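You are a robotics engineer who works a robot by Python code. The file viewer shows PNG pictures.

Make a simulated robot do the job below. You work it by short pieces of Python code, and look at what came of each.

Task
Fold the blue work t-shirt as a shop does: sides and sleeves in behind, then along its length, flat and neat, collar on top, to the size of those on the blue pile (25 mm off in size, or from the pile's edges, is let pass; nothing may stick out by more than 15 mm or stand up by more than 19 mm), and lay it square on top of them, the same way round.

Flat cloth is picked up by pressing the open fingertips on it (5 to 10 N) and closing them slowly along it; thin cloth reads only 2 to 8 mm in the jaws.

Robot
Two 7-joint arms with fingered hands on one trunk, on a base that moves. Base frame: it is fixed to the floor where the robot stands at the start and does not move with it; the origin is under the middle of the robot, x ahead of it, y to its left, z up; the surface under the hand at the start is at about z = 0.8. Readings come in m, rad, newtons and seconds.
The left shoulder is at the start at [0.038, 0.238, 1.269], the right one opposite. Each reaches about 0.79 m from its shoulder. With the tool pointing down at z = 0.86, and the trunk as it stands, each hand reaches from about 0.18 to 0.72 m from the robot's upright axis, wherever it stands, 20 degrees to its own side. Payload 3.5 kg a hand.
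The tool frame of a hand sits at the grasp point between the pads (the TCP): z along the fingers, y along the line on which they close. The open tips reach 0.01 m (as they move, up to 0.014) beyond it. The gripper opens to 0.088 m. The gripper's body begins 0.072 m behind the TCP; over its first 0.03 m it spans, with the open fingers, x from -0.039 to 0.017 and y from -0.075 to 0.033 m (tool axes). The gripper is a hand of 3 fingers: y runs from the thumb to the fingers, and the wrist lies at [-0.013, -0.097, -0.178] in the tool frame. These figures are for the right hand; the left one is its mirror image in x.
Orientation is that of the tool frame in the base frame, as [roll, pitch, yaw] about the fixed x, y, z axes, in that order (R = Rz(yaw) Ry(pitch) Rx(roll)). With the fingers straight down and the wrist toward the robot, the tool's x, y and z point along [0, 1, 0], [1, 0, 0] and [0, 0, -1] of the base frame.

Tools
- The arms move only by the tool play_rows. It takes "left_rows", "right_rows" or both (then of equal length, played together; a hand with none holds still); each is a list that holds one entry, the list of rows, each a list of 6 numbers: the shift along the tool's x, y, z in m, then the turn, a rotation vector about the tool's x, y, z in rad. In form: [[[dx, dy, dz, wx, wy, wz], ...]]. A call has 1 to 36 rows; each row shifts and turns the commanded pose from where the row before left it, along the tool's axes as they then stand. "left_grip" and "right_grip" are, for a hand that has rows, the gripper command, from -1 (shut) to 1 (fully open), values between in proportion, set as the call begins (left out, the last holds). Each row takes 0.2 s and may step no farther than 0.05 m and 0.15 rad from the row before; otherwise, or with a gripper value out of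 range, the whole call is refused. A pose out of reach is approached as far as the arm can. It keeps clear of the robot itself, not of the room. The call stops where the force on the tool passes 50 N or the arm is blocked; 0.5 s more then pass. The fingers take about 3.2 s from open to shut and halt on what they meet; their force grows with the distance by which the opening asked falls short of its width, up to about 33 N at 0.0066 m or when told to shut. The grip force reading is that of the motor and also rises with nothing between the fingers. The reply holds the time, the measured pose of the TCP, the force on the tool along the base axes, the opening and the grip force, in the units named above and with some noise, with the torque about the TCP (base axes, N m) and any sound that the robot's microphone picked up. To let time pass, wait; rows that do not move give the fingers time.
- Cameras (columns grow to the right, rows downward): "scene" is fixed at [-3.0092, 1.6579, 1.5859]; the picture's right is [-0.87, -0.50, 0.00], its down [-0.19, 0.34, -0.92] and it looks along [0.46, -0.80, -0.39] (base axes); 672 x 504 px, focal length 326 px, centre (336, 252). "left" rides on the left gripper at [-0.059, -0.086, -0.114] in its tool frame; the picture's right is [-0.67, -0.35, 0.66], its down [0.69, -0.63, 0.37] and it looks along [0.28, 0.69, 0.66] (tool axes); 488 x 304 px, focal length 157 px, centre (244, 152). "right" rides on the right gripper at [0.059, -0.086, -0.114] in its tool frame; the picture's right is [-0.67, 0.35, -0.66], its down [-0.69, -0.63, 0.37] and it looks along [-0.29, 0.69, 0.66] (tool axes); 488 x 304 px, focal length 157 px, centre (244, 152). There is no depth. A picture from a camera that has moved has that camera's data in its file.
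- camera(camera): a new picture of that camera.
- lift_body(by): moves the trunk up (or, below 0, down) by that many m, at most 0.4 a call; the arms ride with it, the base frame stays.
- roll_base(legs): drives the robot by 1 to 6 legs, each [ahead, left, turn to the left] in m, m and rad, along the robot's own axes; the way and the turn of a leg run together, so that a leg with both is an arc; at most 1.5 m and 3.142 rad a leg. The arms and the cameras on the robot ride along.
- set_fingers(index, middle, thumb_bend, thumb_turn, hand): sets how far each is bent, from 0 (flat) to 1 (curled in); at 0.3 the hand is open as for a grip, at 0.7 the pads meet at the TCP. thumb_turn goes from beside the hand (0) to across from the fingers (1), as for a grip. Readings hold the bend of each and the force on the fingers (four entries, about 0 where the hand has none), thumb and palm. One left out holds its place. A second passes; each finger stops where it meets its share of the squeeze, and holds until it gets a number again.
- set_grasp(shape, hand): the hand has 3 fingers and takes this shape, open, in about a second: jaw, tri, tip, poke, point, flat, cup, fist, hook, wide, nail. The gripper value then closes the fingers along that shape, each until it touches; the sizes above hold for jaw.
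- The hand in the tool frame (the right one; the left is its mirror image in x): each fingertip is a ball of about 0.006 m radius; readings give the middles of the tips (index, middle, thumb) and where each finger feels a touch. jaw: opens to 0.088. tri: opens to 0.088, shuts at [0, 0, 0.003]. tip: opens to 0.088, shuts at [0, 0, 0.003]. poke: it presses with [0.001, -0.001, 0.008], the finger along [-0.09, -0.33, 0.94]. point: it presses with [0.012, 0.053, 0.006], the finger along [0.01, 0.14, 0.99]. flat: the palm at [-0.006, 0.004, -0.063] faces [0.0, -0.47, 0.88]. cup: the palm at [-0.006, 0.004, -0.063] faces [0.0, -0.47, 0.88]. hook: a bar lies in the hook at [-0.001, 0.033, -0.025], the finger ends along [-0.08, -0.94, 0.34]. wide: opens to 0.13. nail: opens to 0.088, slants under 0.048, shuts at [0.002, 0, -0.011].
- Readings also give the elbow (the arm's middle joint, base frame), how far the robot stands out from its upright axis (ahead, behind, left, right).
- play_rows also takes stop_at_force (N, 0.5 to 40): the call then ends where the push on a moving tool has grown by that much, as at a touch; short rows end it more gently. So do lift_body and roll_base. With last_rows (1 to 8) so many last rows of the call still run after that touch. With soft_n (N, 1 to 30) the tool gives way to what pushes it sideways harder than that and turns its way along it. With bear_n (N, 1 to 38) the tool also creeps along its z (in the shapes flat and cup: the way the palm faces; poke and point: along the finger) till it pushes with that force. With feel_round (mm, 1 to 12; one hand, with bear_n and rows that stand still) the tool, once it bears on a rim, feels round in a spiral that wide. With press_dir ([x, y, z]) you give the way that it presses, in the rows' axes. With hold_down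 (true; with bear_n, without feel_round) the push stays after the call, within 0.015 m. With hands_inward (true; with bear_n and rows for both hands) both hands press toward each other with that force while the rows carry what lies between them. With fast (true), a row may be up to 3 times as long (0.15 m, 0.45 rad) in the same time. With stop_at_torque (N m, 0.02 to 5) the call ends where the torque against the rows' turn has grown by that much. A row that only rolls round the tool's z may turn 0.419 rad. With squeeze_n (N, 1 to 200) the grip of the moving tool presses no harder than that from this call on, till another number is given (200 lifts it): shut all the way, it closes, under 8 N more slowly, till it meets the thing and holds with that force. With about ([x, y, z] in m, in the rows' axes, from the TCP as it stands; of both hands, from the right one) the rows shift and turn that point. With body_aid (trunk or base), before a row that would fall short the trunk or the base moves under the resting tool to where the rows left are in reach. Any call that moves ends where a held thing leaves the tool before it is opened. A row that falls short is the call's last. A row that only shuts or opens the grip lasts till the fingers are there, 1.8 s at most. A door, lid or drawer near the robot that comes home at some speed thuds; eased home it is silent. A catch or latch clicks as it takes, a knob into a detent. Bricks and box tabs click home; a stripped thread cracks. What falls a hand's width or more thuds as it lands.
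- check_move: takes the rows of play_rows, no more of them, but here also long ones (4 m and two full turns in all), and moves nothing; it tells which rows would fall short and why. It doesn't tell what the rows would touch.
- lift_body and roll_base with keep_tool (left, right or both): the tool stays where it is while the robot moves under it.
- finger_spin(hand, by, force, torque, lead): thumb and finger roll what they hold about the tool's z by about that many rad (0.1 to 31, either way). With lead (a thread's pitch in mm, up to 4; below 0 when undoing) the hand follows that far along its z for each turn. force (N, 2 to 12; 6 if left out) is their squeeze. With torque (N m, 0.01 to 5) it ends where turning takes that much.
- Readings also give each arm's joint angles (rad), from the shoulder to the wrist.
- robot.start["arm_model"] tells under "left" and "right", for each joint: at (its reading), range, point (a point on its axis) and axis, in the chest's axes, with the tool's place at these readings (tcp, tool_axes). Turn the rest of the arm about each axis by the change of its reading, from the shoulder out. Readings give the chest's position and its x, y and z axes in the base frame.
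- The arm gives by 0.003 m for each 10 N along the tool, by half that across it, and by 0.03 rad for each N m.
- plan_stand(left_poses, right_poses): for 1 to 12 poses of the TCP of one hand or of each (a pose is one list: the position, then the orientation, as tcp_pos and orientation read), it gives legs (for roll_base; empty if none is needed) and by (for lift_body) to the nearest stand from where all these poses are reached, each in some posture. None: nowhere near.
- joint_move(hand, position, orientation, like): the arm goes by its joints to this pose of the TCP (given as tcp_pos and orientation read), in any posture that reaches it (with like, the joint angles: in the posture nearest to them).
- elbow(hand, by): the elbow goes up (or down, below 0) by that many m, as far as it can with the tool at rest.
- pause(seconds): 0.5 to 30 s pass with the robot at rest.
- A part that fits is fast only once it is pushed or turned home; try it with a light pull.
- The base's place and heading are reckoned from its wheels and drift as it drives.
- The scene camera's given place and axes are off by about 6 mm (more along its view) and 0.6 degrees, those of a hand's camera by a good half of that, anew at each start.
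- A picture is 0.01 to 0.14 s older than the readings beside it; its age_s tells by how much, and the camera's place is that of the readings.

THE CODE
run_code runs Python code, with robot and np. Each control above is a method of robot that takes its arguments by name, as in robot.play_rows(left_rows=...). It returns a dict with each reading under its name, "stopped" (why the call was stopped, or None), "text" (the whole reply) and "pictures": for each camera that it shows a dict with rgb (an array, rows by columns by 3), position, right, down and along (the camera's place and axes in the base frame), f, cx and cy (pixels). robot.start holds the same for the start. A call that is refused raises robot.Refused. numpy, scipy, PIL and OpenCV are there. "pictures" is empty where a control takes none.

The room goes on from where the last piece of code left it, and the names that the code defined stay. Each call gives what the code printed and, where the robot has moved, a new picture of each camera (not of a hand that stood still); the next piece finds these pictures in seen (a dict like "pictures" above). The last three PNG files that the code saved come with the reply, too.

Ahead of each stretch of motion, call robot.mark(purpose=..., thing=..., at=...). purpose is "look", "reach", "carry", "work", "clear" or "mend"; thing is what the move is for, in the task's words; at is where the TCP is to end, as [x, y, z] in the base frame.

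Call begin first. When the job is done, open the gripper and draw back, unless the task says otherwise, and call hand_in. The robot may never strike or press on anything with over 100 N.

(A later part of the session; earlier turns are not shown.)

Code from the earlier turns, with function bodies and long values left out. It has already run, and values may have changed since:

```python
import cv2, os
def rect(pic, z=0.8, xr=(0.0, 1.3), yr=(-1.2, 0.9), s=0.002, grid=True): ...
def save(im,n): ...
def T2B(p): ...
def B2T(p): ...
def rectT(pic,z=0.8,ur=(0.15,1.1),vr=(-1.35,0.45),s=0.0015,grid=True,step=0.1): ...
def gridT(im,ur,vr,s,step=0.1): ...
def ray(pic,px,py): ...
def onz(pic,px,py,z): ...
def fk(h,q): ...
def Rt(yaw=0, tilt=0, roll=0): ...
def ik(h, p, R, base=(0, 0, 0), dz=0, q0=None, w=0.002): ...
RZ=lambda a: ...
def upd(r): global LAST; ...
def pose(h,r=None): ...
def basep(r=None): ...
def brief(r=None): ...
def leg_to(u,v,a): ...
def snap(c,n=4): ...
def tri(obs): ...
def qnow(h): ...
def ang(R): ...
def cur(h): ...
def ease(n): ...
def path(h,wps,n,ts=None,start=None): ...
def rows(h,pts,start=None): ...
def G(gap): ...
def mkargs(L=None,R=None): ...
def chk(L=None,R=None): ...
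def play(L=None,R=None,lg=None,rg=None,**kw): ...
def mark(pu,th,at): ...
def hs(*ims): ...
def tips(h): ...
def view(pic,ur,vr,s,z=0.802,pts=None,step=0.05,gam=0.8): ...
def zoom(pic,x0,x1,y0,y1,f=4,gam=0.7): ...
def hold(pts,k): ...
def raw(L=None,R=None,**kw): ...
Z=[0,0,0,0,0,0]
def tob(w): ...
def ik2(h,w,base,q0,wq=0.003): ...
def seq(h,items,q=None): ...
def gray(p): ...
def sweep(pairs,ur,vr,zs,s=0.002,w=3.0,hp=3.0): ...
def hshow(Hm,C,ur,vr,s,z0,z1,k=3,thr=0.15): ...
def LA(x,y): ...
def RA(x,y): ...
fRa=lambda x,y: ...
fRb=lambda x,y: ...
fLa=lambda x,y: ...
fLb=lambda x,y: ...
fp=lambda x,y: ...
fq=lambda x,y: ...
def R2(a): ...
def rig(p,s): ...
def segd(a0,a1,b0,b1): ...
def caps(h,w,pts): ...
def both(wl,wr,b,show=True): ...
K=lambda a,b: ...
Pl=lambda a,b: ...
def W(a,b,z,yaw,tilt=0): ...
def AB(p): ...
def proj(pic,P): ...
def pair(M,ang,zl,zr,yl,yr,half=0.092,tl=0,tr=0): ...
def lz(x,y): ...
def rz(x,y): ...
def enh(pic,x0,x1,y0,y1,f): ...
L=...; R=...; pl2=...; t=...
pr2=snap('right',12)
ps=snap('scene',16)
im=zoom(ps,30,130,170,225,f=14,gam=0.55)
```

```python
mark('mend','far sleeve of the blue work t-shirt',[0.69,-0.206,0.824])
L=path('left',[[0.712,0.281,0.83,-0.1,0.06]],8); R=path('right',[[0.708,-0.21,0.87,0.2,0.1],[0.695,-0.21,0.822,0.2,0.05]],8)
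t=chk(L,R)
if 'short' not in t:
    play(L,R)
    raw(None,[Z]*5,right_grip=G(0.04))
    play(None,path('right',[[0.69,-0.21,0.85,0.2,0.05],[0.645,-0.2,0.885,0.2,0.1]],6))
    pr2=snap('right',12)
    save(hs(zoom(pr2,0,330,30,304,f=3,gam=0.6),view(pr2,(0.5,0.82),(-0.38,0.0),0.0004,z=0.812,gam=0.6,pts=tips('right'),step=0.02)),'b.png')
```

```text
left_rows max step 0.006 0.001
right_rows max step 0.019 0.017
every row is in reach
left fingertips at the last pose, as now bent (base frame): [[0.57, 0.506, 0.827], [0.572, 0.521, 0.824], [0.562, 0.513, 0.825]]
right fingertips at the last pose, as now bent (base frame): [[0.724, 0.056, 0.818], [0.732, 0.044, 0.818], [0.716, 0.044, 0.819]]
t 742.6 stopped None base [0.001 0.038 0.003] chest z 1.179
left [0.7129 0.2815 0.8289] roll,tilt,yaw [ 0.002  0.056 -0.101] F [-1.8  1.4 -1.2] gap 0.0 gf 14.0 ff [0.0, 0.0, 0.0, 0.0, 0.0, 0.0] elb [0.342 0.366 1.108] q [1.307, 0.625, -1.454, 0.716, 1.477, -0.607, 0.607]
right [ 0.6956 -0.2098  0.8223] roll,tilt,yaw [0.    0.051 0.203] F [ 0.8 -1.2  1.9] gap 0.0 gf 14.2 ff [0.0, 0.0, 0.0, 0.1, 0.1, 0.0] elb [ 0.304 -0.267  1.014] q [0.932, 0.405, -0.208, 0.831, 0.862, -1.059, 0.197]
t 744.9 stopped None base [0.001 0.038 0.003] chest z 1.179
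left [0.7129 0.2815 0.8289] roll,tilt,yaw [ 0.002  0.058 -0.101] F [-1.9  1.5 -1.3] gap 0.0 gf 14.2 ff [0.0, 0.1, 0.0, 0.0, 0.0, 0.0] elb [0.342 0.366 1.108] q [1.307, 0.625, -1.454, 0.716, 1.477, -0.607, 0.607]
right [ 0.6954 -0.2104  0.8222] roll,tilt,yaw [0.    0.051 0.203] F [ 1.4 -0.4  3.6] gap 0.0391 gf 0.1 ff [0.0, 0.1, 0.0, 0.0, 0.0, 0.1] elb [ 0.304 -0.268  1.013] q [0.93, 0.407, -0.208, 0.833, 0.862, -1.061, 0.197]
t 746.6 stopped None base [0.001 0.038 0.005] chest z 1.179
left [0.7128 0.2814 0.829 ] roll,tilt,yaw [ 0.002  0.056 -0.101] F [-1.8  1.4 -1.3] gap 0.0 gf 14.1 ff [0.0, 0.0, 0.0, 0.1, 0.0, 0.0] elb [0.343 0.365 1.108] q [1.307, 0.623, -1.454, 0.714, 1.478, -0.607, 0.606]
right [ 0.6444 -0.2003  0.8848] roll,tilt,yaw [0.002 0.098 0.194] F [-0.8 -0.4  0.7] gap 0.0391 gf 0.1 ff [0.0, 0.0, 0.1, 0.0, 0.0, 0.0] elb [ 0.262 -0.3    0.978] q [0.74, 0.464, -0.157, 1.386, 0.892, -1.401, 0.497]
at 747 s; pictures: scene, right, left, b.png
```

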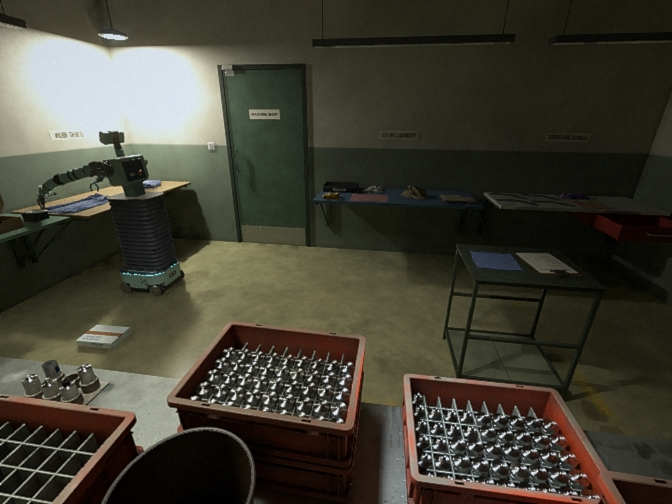

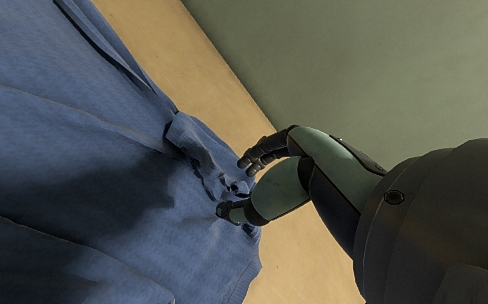

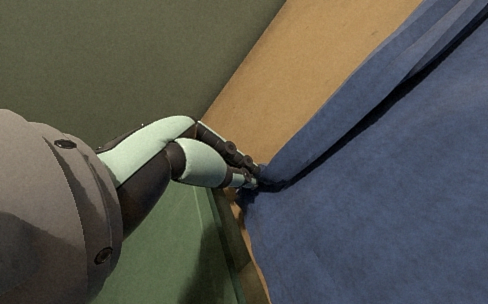

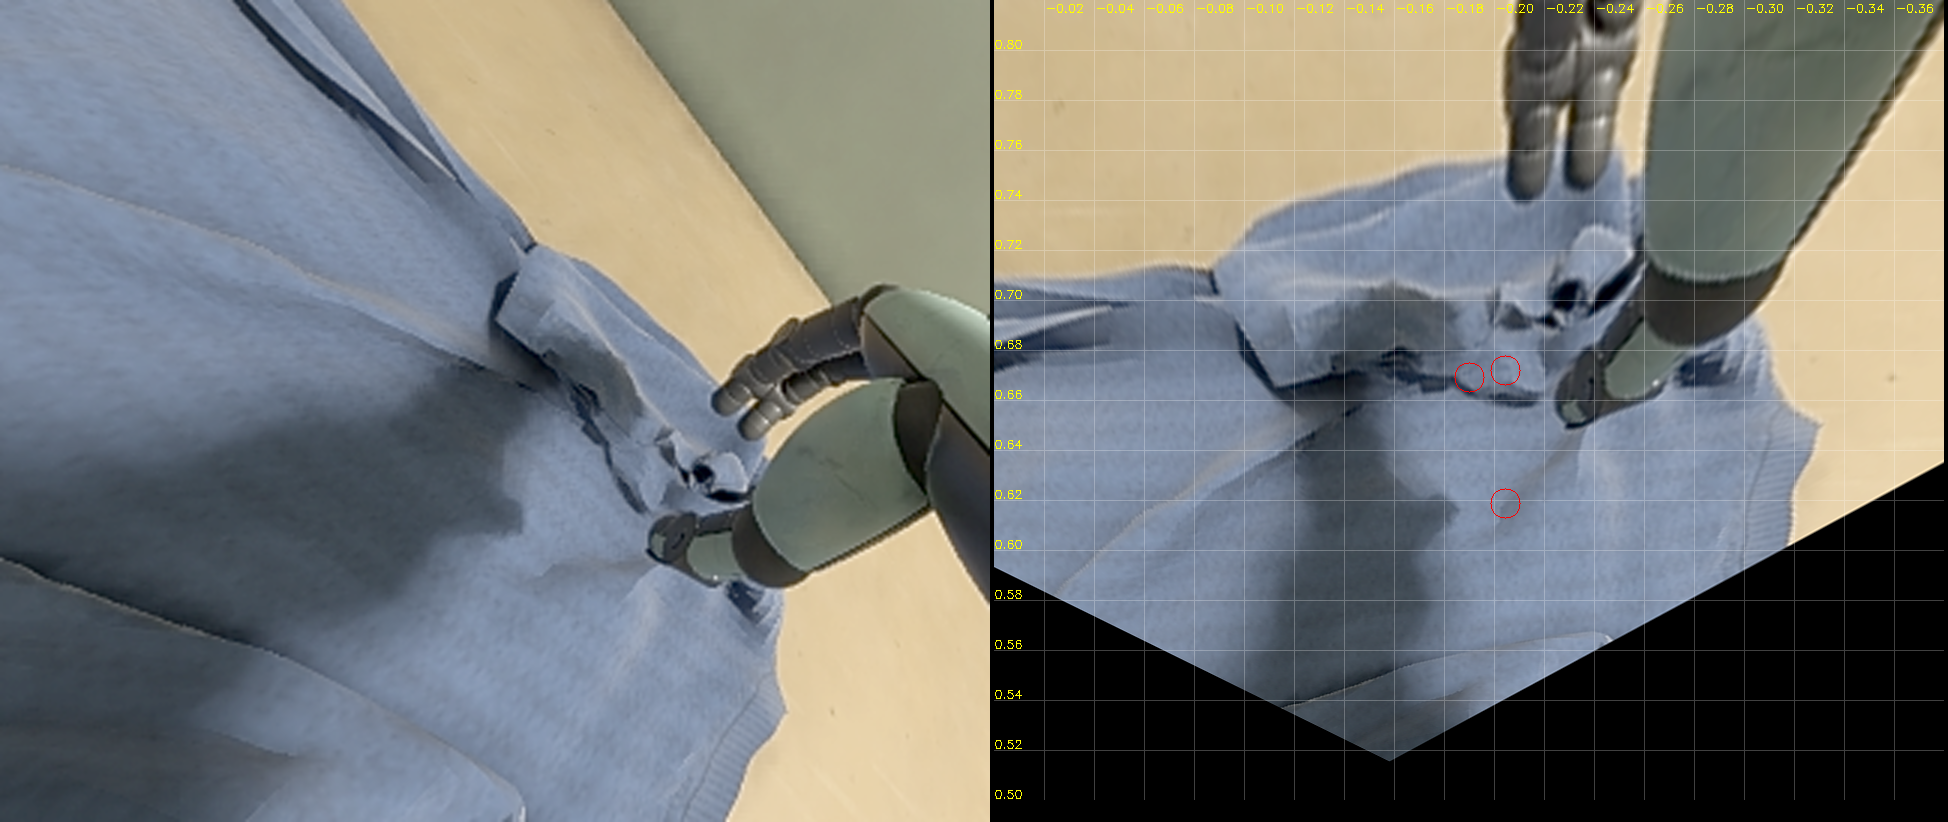

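```python
play(None,path('right',[[0.685,-0.195,0.868,0.2,0.05]],4))
pr3=snap('right',12)
ur,vr=(0.6,0.78),(-0.3,-0.06)
Hm,C=sweep([(pr2,pr3)],ur,vr,np.arange(0.80,0.856,0.001),s=0.001,w=3.5)[:2]
im=hshow(Hm,C,ur,vr,0.001,0.8,0.85,k=4)
save(hs(im,view(pr3,ur,vr,0.00025,z=0.825,gam=0.6,pts=tips('right'),step=0.02)),'b.png')
save(zoom(pr3,110,290,80,260,f=6,gam=0.6),'c.png')
```

```text
t 747.8 stopped None base [0.001 0.038 0.003] chest z 1.179
left [0.713  0.2815 0.8289] roll,tilt,yaw [ 0.002  0.058 -0.101] F [-1.7  1.  -1.2] gap 0.0 gf 14.0 ff [0.0, 0.0, 0.0, 0.0, 0.0, 0.0] elb [0.342 0.366 1.108] q [1.307, 0.625, -1.454, 0.717, 1.477, -0.607, 0.607]
right [ 0.6852 -0.1941  0.8684] roll,tilt,yaw [-0.     0.049  0.204] F [-1.9  1.2  2. ] gap 0.0391 gf 0.0 ff [0.1, 0.0, 0.0, 0.0, 0.0, 0.0] elb [ 0.299 -0.275  1.009] q [0.904, 0.422, -0.192, 1.056, 0.88, -1.276, 0.368]
at 748 s; pictures: scene, right, b.png, c.png
```

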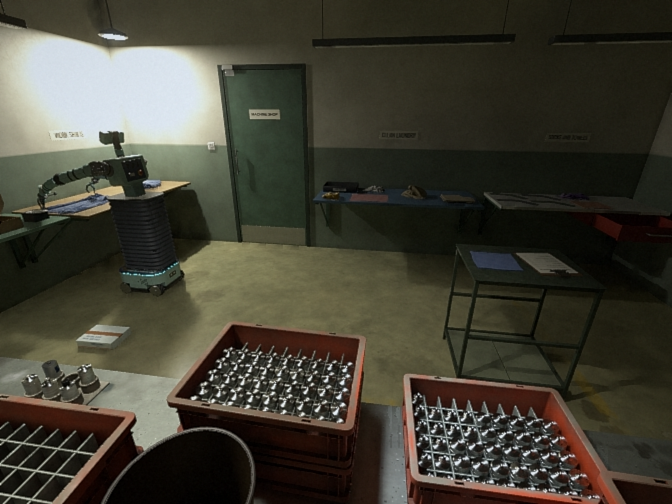

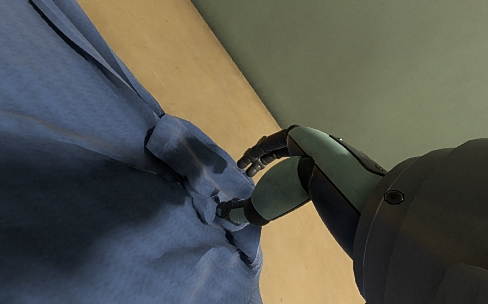

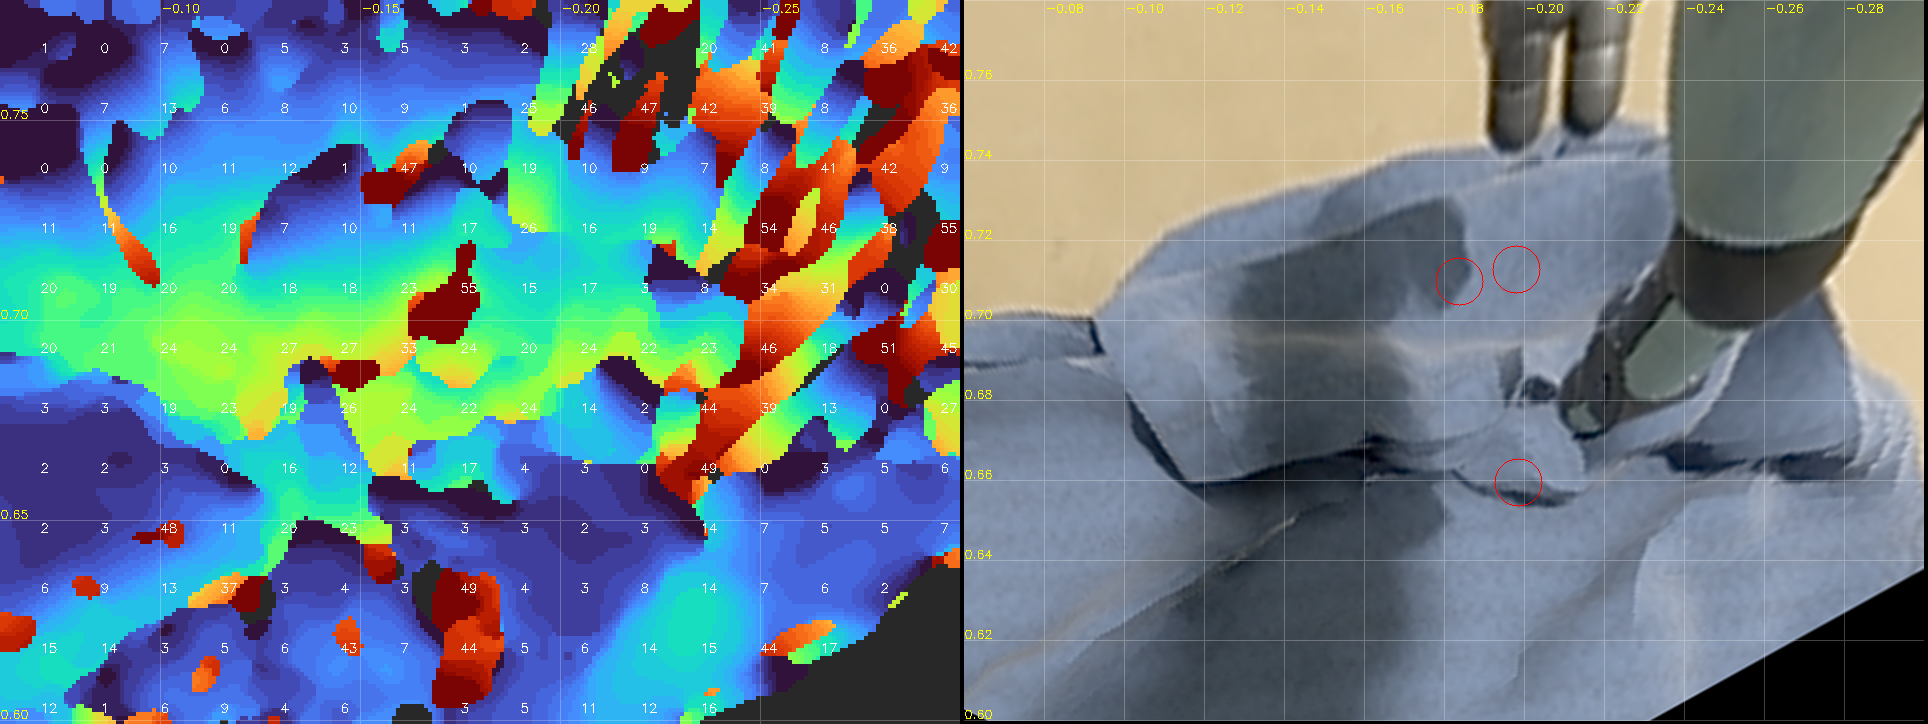

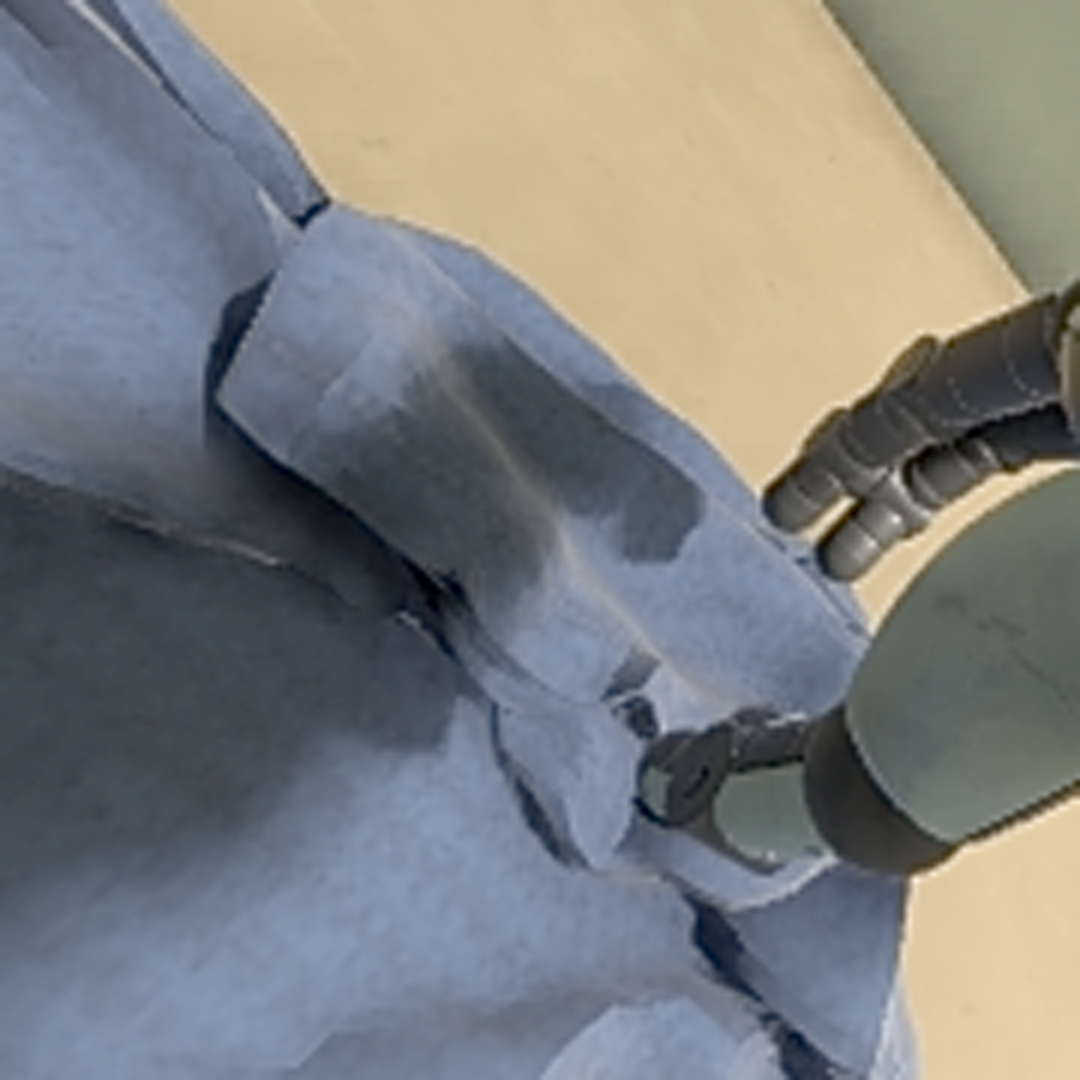

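```python
play(None,path('right',[[0.687,-0.183,0.8235,0.15,0.02]],5),rg=0.05)
raw(None,[Z]*10,right_grip=-1,squeeze_n=14)
play(None,path('right',[[0.688,-0.184,0.865,0.15,0.05]],5))
pr3=snap('right',8); ps=snap('scene',8)
save(hs(zoom(pr3,0,330,30,304,f=3,gam=0.55),zoom(ps,50,120,175,220,f=12,gam=0.55)),'b.png')
```

```text
t 749.2 stopped None base [0.001 0.038 0.003] chest z 1.179
left [0.713  0.2817 0.8289] roll,tilt,yaw [ 0.002  0.058 -0.101] F [-1.7  1.  -1.2] gap 0.0 gf 14.5 ff [0.1, 0.0, 0.0, 0.1, 0.1, 0.0] elb [0.342 0.366 1.108] q [1.307, 0.625, -1.454, 0.716, 1.477, -0.607, 0.607]
right [ 0.6874 -0.1834  0.8228] roll,tilt,yaw [0.002 0.021 0.152] F [-0.2  0.3  1.8] gap 0.0502 gf 0.1 ff [0.0, 0.0, 0.0, 0.0, 0.0, 0.0] elb [ 0.302 -0.256  1.006] q [0.92, 0.365, -0.23, 0.904, 0.78, -1.143, 0.375]
t 753.8 stopped None base [0.001 0.038 0.003] chest z 1.179
left [0.713  0.2816 0.8289] roll,tilt,yaw [ 0.002  0.058 -0.101] F [-1.7  0.9 -1.2] gap 0.0 gf 13.8 ff [0.0, 0.0, 0.0, 0.1, 0.1, 0.0] elb [0.342 0.366 1.108] q [1.307, 0.625, -1.454, 0.716, 1.477, -0.607, 0.607]
right [ 0.6874 -0.1835  0.8231] roll,tilt,yaw [0.002 0.021 0.152] F [-0.2  0.6  2.1] gap 0.0 gf 13.4 ff [0.0, 0.0, 0.0, 0.0, 0.0, 0.2] elb [ 0.302 -0.256  1.006] q [0.92, 0.367, -0.23, 0.904, 0.78, -1.143, 0.375]
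t 755.2 stopped None base [0.001 0.038 0.003] chest z 1.179
left [0.713  0.2816 0.8289] roll,tilt,yaw [ 0.002  0.058 -0.101] F [-1.8  0.9 -1.2] gap 0.0 gf 13.6 ff [0.1, 0.0, 0.0, 0.1, 0.1, 0.1] elb [0.342 0.366 1.108] q [1.307, 0.625, -1.454, 0.716, 1.477, -0.607, 0.607]
right [ 0.6874 -0.1836  0.8653] roll,tilt,yaw [0.002 0.049 0.147] F [ 0.2 -0.5 -0.3] gap 0.0 gf 13.8 ff [0.0, 0.0, 0.0, 0.0, 0.1, 0.0] elb [ 0.301 -0.265  1.007] q [0.911, 0.391, -0.199, 1.051, 0.805, -1.276, 0.456]
at 755 s; pictures: scene, right, b.png
```

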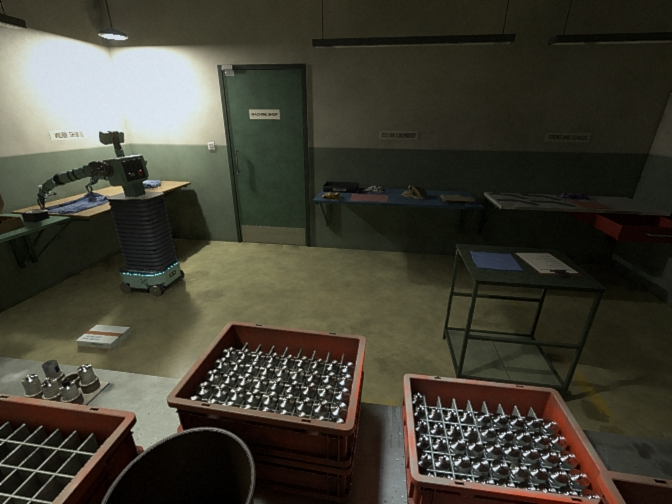

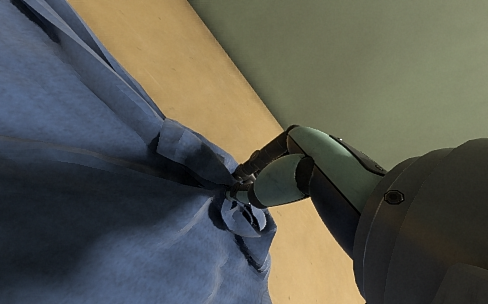

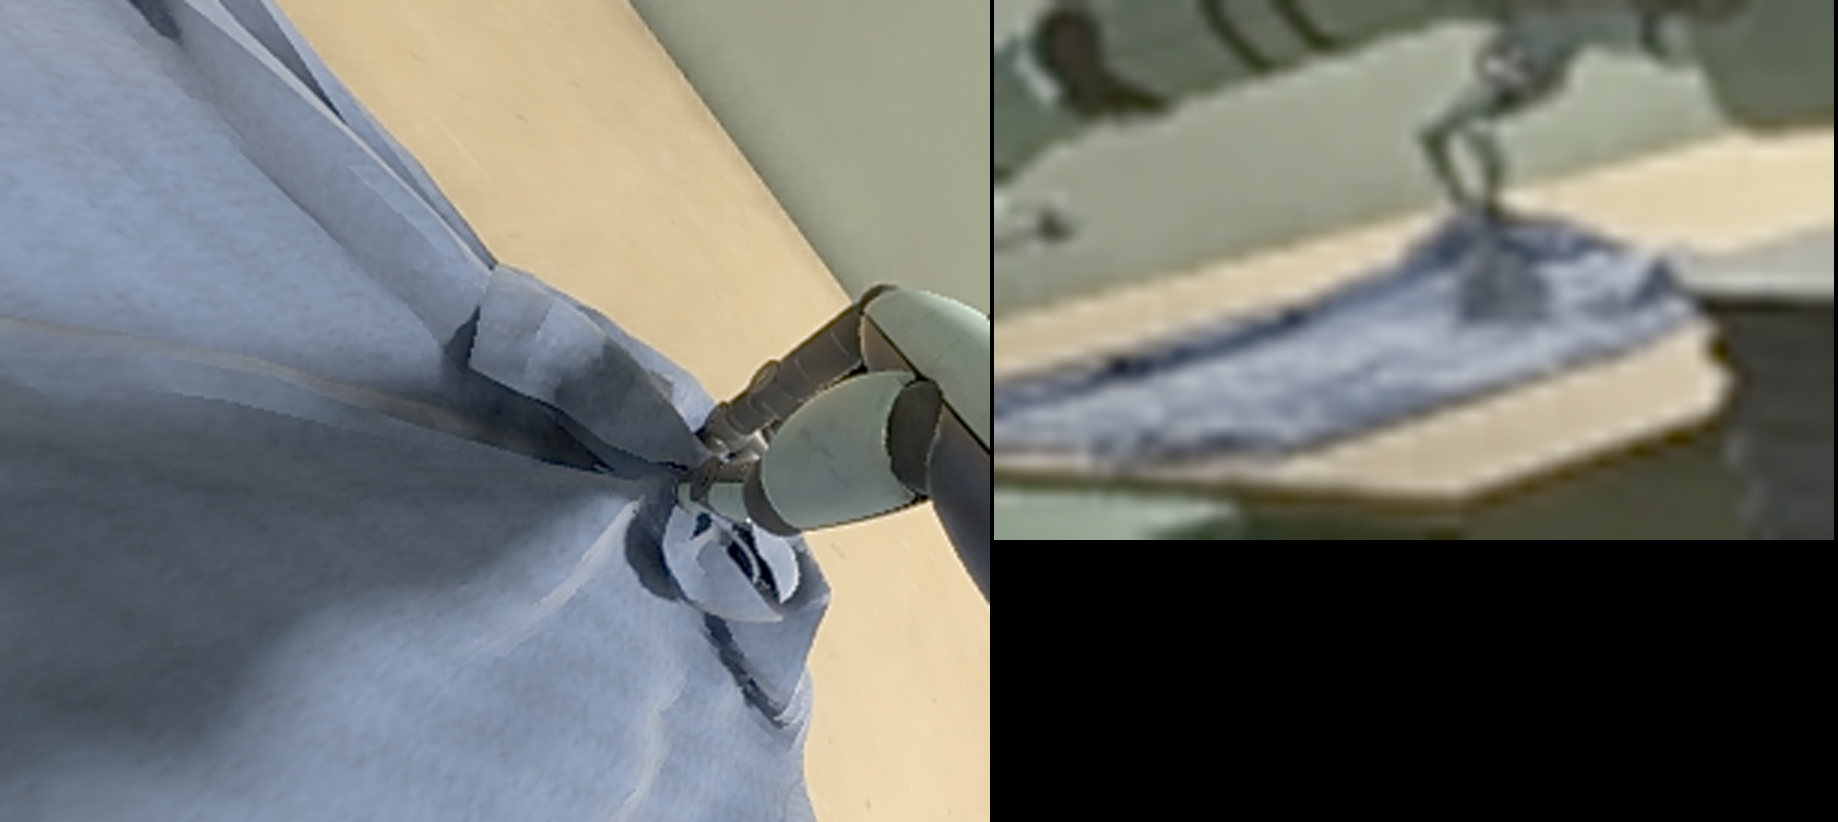

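```python
play(None,path('right',[[0.697,-0.188,0.828,0.15,0.05]],5))
raw(None,[Z]*5,right_grip=G(0.04))
play(None,path('right',[[0.692,-0.19,0.858,0.15,0.05],[0.655,-0.235,0.885,0.2,0.05]],6))
pr2=snap('right',12)
play(None,path('right',[[0.69,-0.245,0.878,0.2,0.05]],4))
pr3=snap('right',12)
ur,vr=(0.6,0.78),(-0.32,-0.08)
Hm,C=sweep([(pr2,pr3)],ur,vr,np.arange(0.80,0.856,0.001),s=0.001,w=3.5)[:2]
im=hshow(Hm,C,ur,vr,0.001,0.8,0.85,k=4)
save(hs(im,view(pr3,ur,vr,0.00025,z=0.83,gam=0.6,pts=tips('right'),step=0.02)),'b.png')
save(hs(zoom(pr2,110,290,80,260,f=5,gam=0.6),zoom(pr3,110,290,80,260,f=5,gam=0.6)),'c.png')
```

```text
t 756.8 stopped None base [0.001 0.038 0.003] chest z 1.179
left [0.713  0.2816 0.8289] roll,tilt,yaw [ 0.002  0.058 -0.101] F [-1.7  0.8 -1.1] gap 0.0 gf 14.0 ff [0.0, 0.0, 0.1, 0.0, 0.0, 0.0] elb [0.342 0.366 1.108] q [1.307, 0.625, -1.454, 0.716, 1.477, -0.607, 0.607]
right [ 0.6975 -0.1882  0.8273] roll,tilt,yaw [-0.007  0.056  0.146] F [ 1.2 -0.7  2.8] gap 0.0 gf 14.0 ff [0.1, 0.1, 0.0, 0.0, 0.0, 0.0] elb [ 0.305 -0.256  1.011] q [0.935, 0.37, -0.229, 0.873, 0.761, -1.086, 0.349]
t 758.8 stopped None base [0.001 0.038 0.003] chest z 1.179
left [0.713  0.2816 0.8289] roll,tilt,yaw [ 0.002  0.058 -0.101] F [-1.7  0.8 -1.1] gap 0.0 gf 13.8 ff [0.0, 0.0, 0.0, 0.1, 0.1, 0.0] elb [0.342 0.366 1.108] q [1.307, 0.625, -1.454, 0.716, 1.477, -0.607, 0.607]
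right [ 0.6974 -0.1884  0.8273] roll,tilt,yaw [-0.007  0.056  0.146] F [ 1.2 -1.2  2.7] gap 0.0397 gf 0.0 ff [0.1, 0.0, 0.0, 0.0, 0.0, 0.0] elb [ 0.305 -0.256  1.01 ] q [0.935, 0.37, -0.229, 0.873, 0.761, -1.086, 0.349]
t 760.4 stopped None base [0.001 0.038 0.005] chest z 1.179
left [0.7127 0.2811 0.8292] roll,tilt,yaw [ 0.002  0.058 -0.101] F [-1.7  0.9 -1.1] gap 0.0 gf 13.3 ff [0.1, 0.0, 0.0, 0.1, 0.0, 0.0] elb [0.342 0.366 1.108] q [1.307, 0.623, -1.454, 0.714, 1.478, -0.607, 0.606]
right [ 0.6549 -0.2354  0.8852] roll,tilt,yaw [-0.002  0.053  0.206] F [1.1 1.1 1.8] gap 0.0397 gf 0.0 ff [0.1, 0.0, 0.0, 0.0, 0.1, 0.1] elb [ 0.273 -0.308  0.994] q [0.791, 0.506, -0.122, 1.264, 0.97, -1.407, 0.391]
t 761.5 stopped None base [0.001 0.038 0.003] chest z 1.179
left [0.7131 0.2813 0.8289] roll,tilt,yaw [ 0.002  0.058 -0.101] F [-1.8  1.  -1.1] gap 0.0 gf 13.9 ff [0.0, 0.0, 0.0, 0.1, 0.1, 0.1] elb [0.342 0.366 1.108] q [1.307, 0.625, -1.454, 0.717, 1.477, -0.607, 0.607]
right [ 0.6902 -0.2452  0.8782] roll,tilt,yaw [0.005 0.046 0.201] F [2.1 0.4 2.3] gap 0.0397 gf 0.1 ff [0.0, 0.0, 0.0, 0.0, 0.0, 0.0] elb [ 0.3   -0.294  1.022] q [0.922, 0.49, -0.131, 0.988, 0.965, -1.276, 0.25]
at 761 s; pictures: scene, right, b.png, c.png
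```

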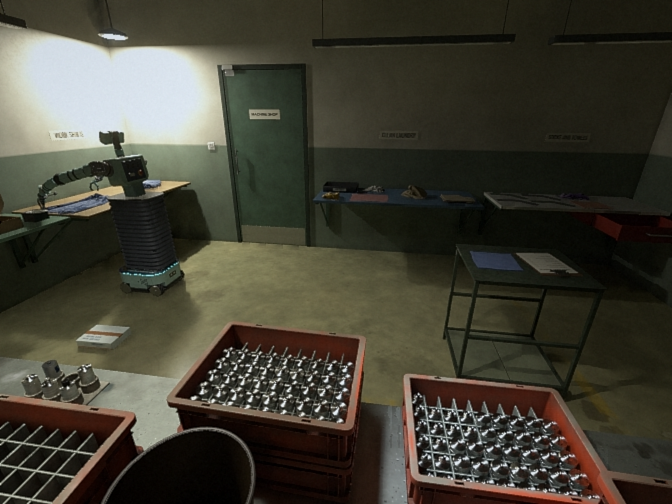

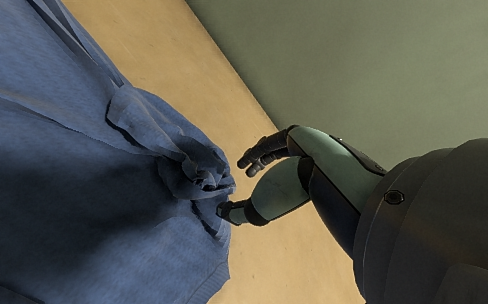

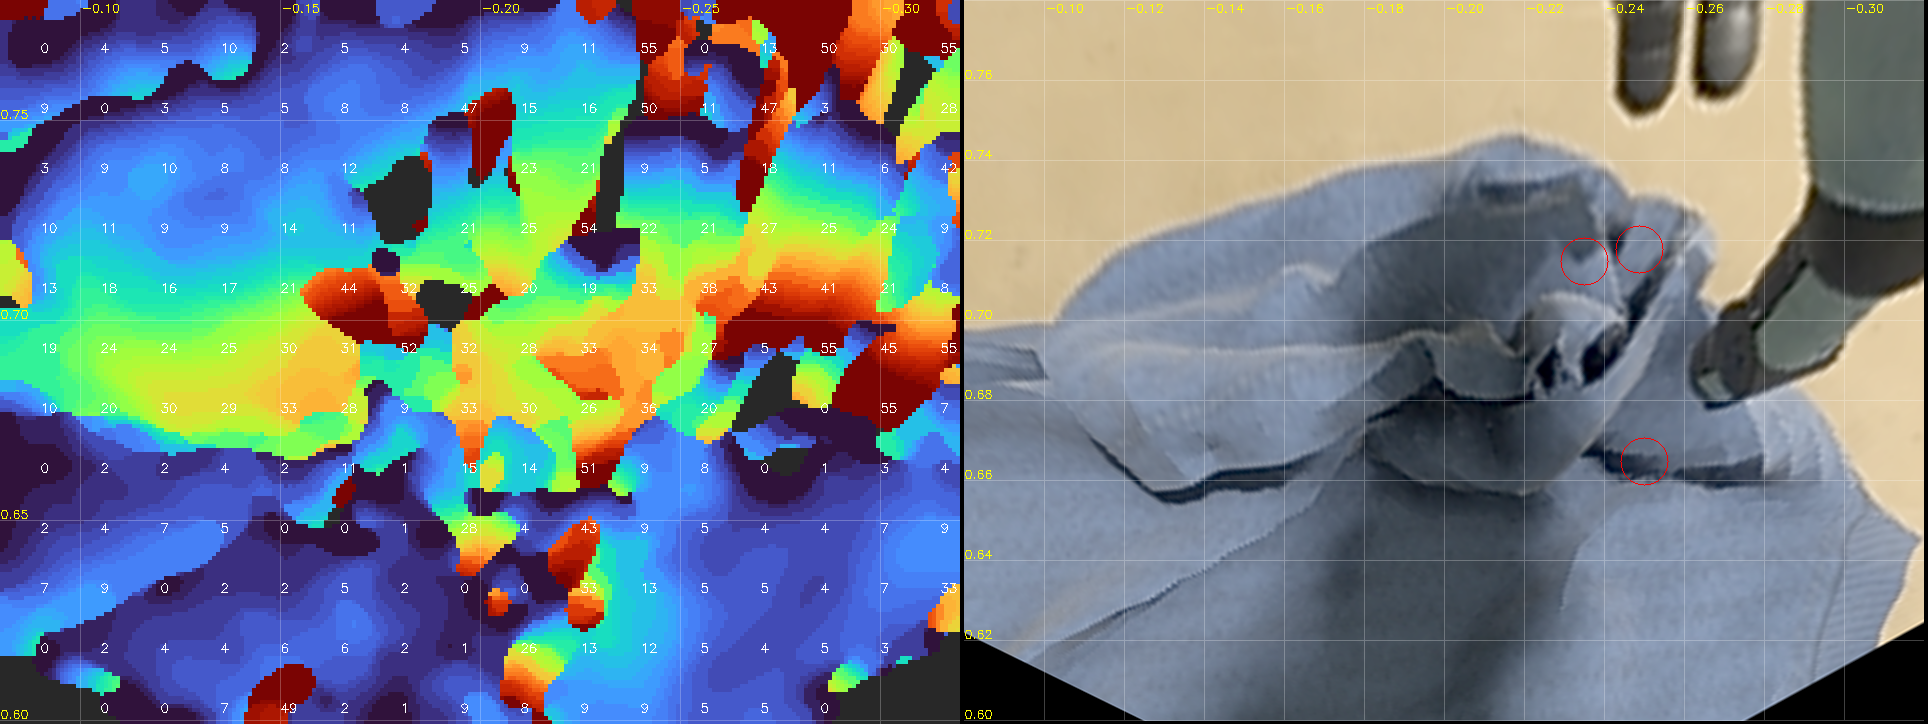

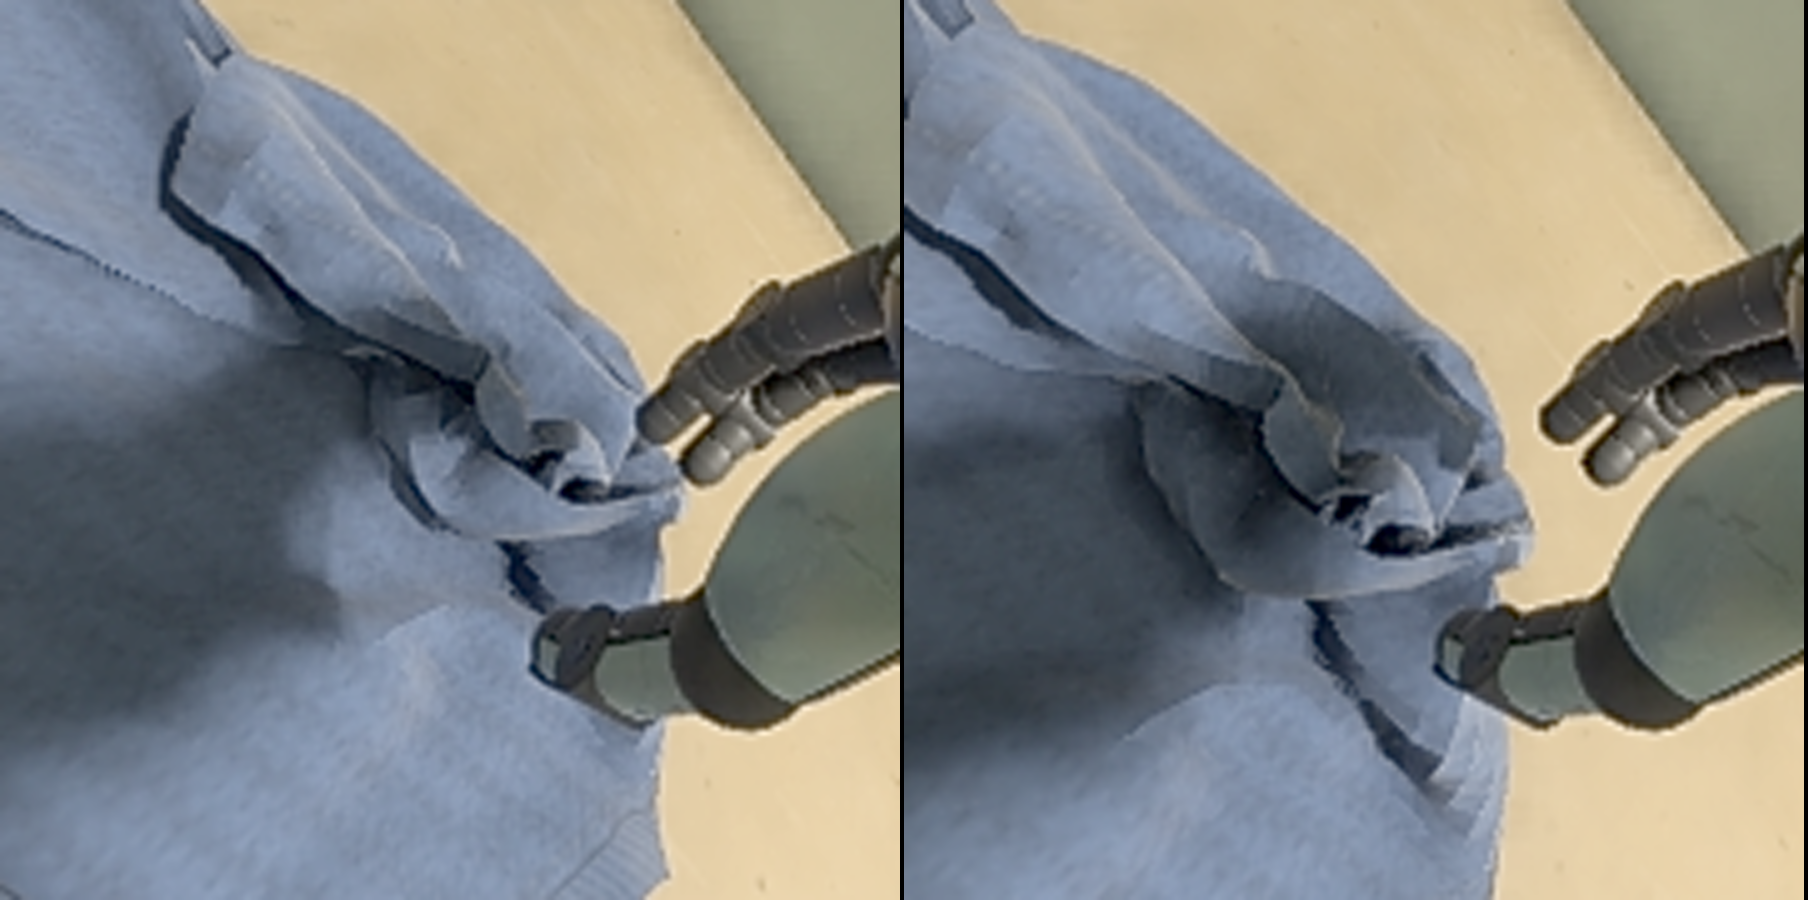

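```python
brief()
mark('mend','far sleeve of the blue work t-shirt',[0.686,-0.226,0.832])
play(None,path('right',[[0.686,-0.226,0.8315,0.15,0.02]],5),rg=0.05)
raw(None,[Z]*10,right_grip=-1,squeeze_n=14)
play(None,path('right',[[0.688,-0.226,0.875,0.15,0.05]],5))
pr3=snap('right',8); ps=snap('scene',8)
save(hs(zoom(pr3,0,330,30,304,f=3,gam=0.55),zoom(ps,50,120,175,220,f=12,gam=0.55)),'b.png')
```

```text
t 761.5 stopped None base [0.001 0.038 0.003] chest z 1.179
left [0.7131 0.2813 0.8289] roll,tilt,yaw [ 0.002  0.058 -0.101] F [-1.8  1.  -1.1] gap 0.0 gf 13.9 ff [0.0, 0.0, 0.0, 0.1, 0.1, 0.1] elb [0.342 0.366 1.108] q [1.307, 0.625, -1.454, 0.717, 1.477, -0.607, 0.607]
right [ 0.6902 -0.2452  0.8782] roll,tilt,yaw [0.005 0.046 0.201] F [2.1 0.4 2.3] gap 0.0397 gf 0.1 ff [0.0, 0.0, 0.0, 0.0, 0.0, 0.0] elb [ 0.3   -0.294  1.022] q [0.922, 0.49, -0.131, 0.988, 0.965, -1.276, 0.25]
t 762.9 stopped None base [0.001 0.038 0.003] chest z 1.179
left [0.7129 0.2815 0.829 ] roll,tilt,yaw [ 0.002  0.058 -0.101] F [-1.7  0.9 -1.1] gap 0.0 gf 14.0 ff [0.0, 0.1, 0.0, 0.0, 0.0, 0.1] elb [0.342 0.366 1.108] q [1.307, 0.625, -1.454, 0.716, 1.477, -0.607, 0.607]
right [ 0.6864 -0.2256  0.8308] roll,tilt,yaw [-0.     0.018  0.15 ] F [ 2.  -1.1  3.1] gap 0.0499 gf 0.2 ff [0.0, 0.1, 0.0, 0.1, 0.0, 0.0] elb [ 0.299 -0.275  1.01 ] q [0.904, 0.426, -0.178, 0.909, 0.846, -1.166, 0.295]
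t 767.4 stopped None base [0.001 0.038 0.003] chest z 1.179
left [0.7129 0.2815 0.8289] roll,tilt,yaw [ 0.002  0.058 -0.101] F [-1.8  1.  -1.1] gap 0.0 gf 13.7 ff [0.0, 0.0, 0.0, 0.0, 0.0, 0.1] elb [0.342 0.366 1.108] q [1.307, 0.625, -1.454, 0.716, 1.477, -0.607, 0.607]
right [ 0.6865 -0.2256  0.831 ] roll,tilt,yaw [-0.     0.018  0.15 ] F [ 2.  -1.1  3. ] gap 0.0 gf 13.7 ff [0.0, 0.0, 0.0, 0.0, 0.1, 0.0] elb [ 0.299 -0.276  1.01 ] q [0.904, 0.426, -0.178, 0.909, 0.848, -1.168, 0.295]
t 768.8 stopped None base [0.001 0.038 0.005] chest z 1.179
left [0.7129 0.2814 0.8289] roll,tilt,yaw [ 0.002  0.058 -0.101] F [-1.7  0.8 -1.1] gap 0.0 gf 14.0 ff [0.0, 0.1, 0.0, 0.0, 0.1, 0.1] elb [0.342 0.366 1.108] q [1.307, 0.625, -1.454, 0.716, 1.477, -0.607, 0.607]
right [ 0.6879 -0.2261  0.8749] roll,tilt,yaw [-0.     0.051  0.15 ] F [0.8 1.9 0.3] gap 0.0 gf 14.2 ff [0.1, 0.1, 0.0, 0.0, 0.0, 0.0] elb [ 0.298 -0.285  1.013] q [0.901, 0.456, -0.148, 1.045, 0.878, -1.286, 0.37]
at 769 s; pictures: scene, right, b.png
```

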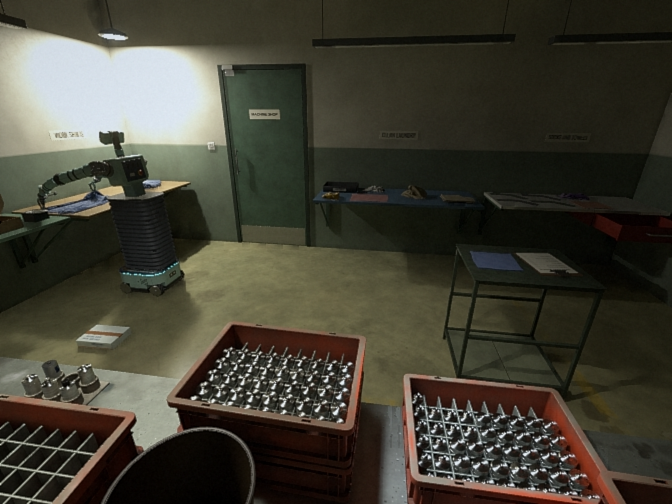

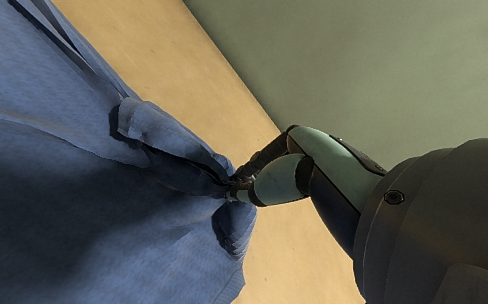

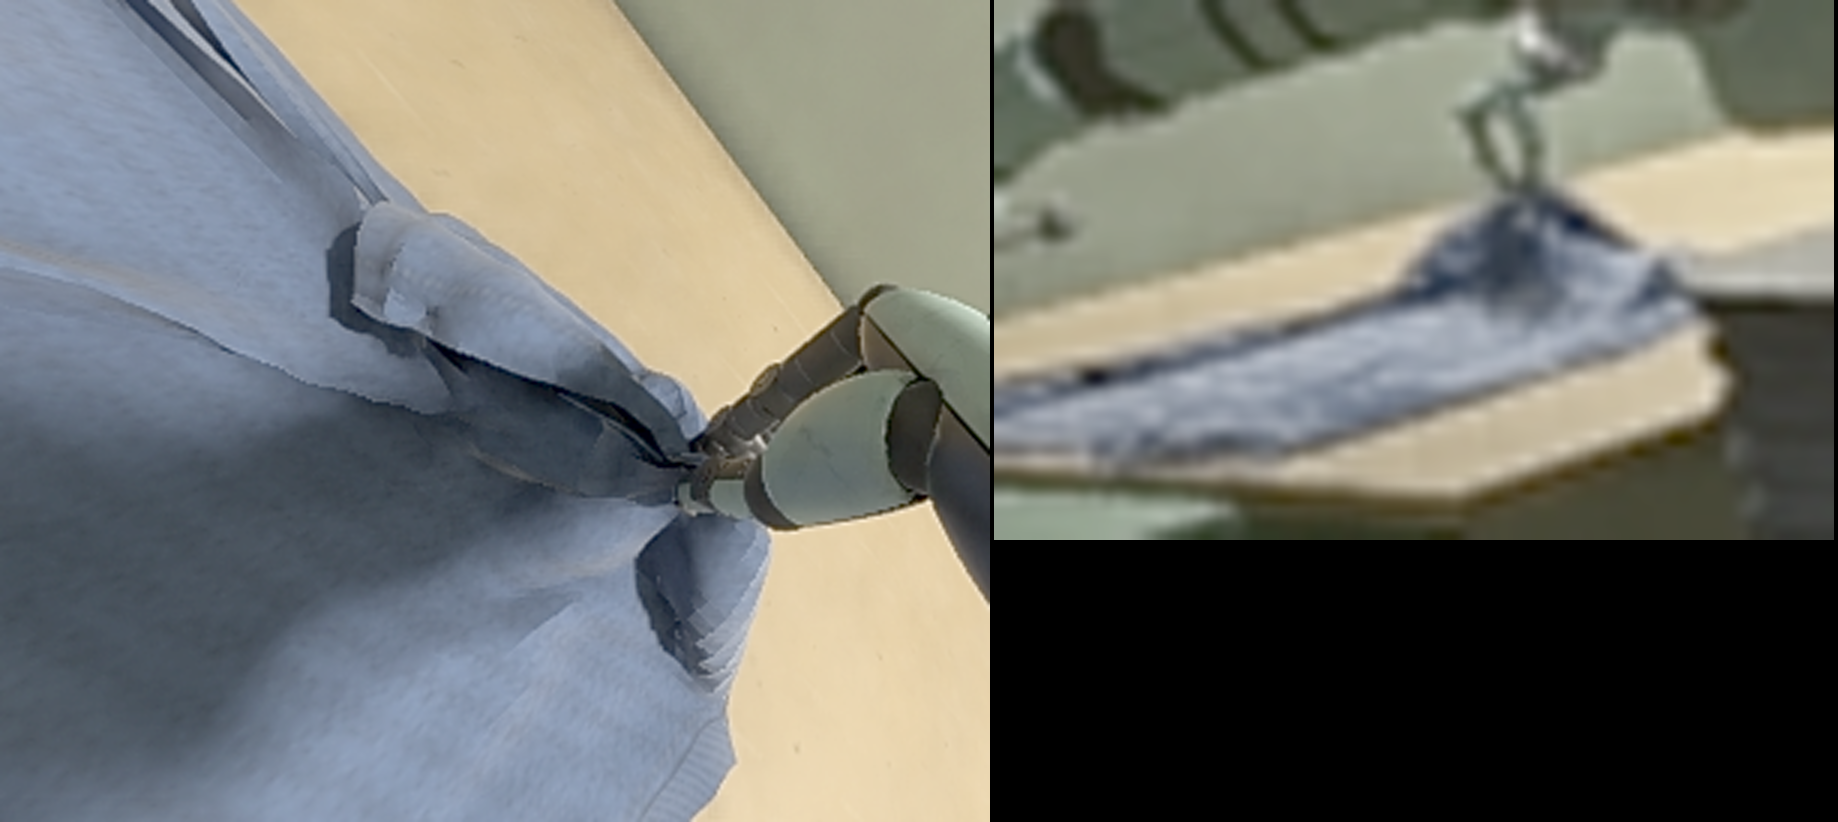

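```python
play(None,path('right',[[0.66,-0.226,0.895,0.15,0.08]],4))
pr2=snap('right',10); ps=snap('scene',8)
save(hs(zoom(pr2,0,330,30,304,f=3,gam=0.55),zoom(ps,50,120,175,220,f=12,gam=0.55)),'b.png')
ur,vr=(0.56,0.76),(-0.34,-0.1)
save(hs(view(pr3,ur,vr,0.0003,z=0.81,gam=0.55,step=0.02),view(pr2,ur,vr,0.0003,z=0.81,gam=0.55,step=0.02)),'c.png')
```

```text
t 770.1 stopped None base [0.001 0.038 0.005] chest z 1.1789
left [0.7128 0.2814 0.829 ] roll,tilt,yaw [ 0.002  0.058 -0.101] F [-1.7  0.9 -1.1] gap 0.0 gf 14.1 ff [0.0, 0.0, 0.0, 0.1, 0.0, 0.0] elb [0.342 0.366 1.108] q [1.307, 0.623, -1.454, 0.716, 1.477, -0.607, 0.606]
right [ 0.6593 -0.2253  0.8954] roll,tilt,yaw [0.    0.084 0.148] F [ 2.2  0.5 -0.2] gap 0.0 gf 14.2 ff [0.0, 0.0, 0.1, 0.0, 0.0, 0.0] elb [ 0.274 -0.301  0.992] q [0.792, 0.482, -0.122, 1.302, 0.901, -1.412, 0.482]
at 771 s; pictures: scene, right, b.png, c.png
```

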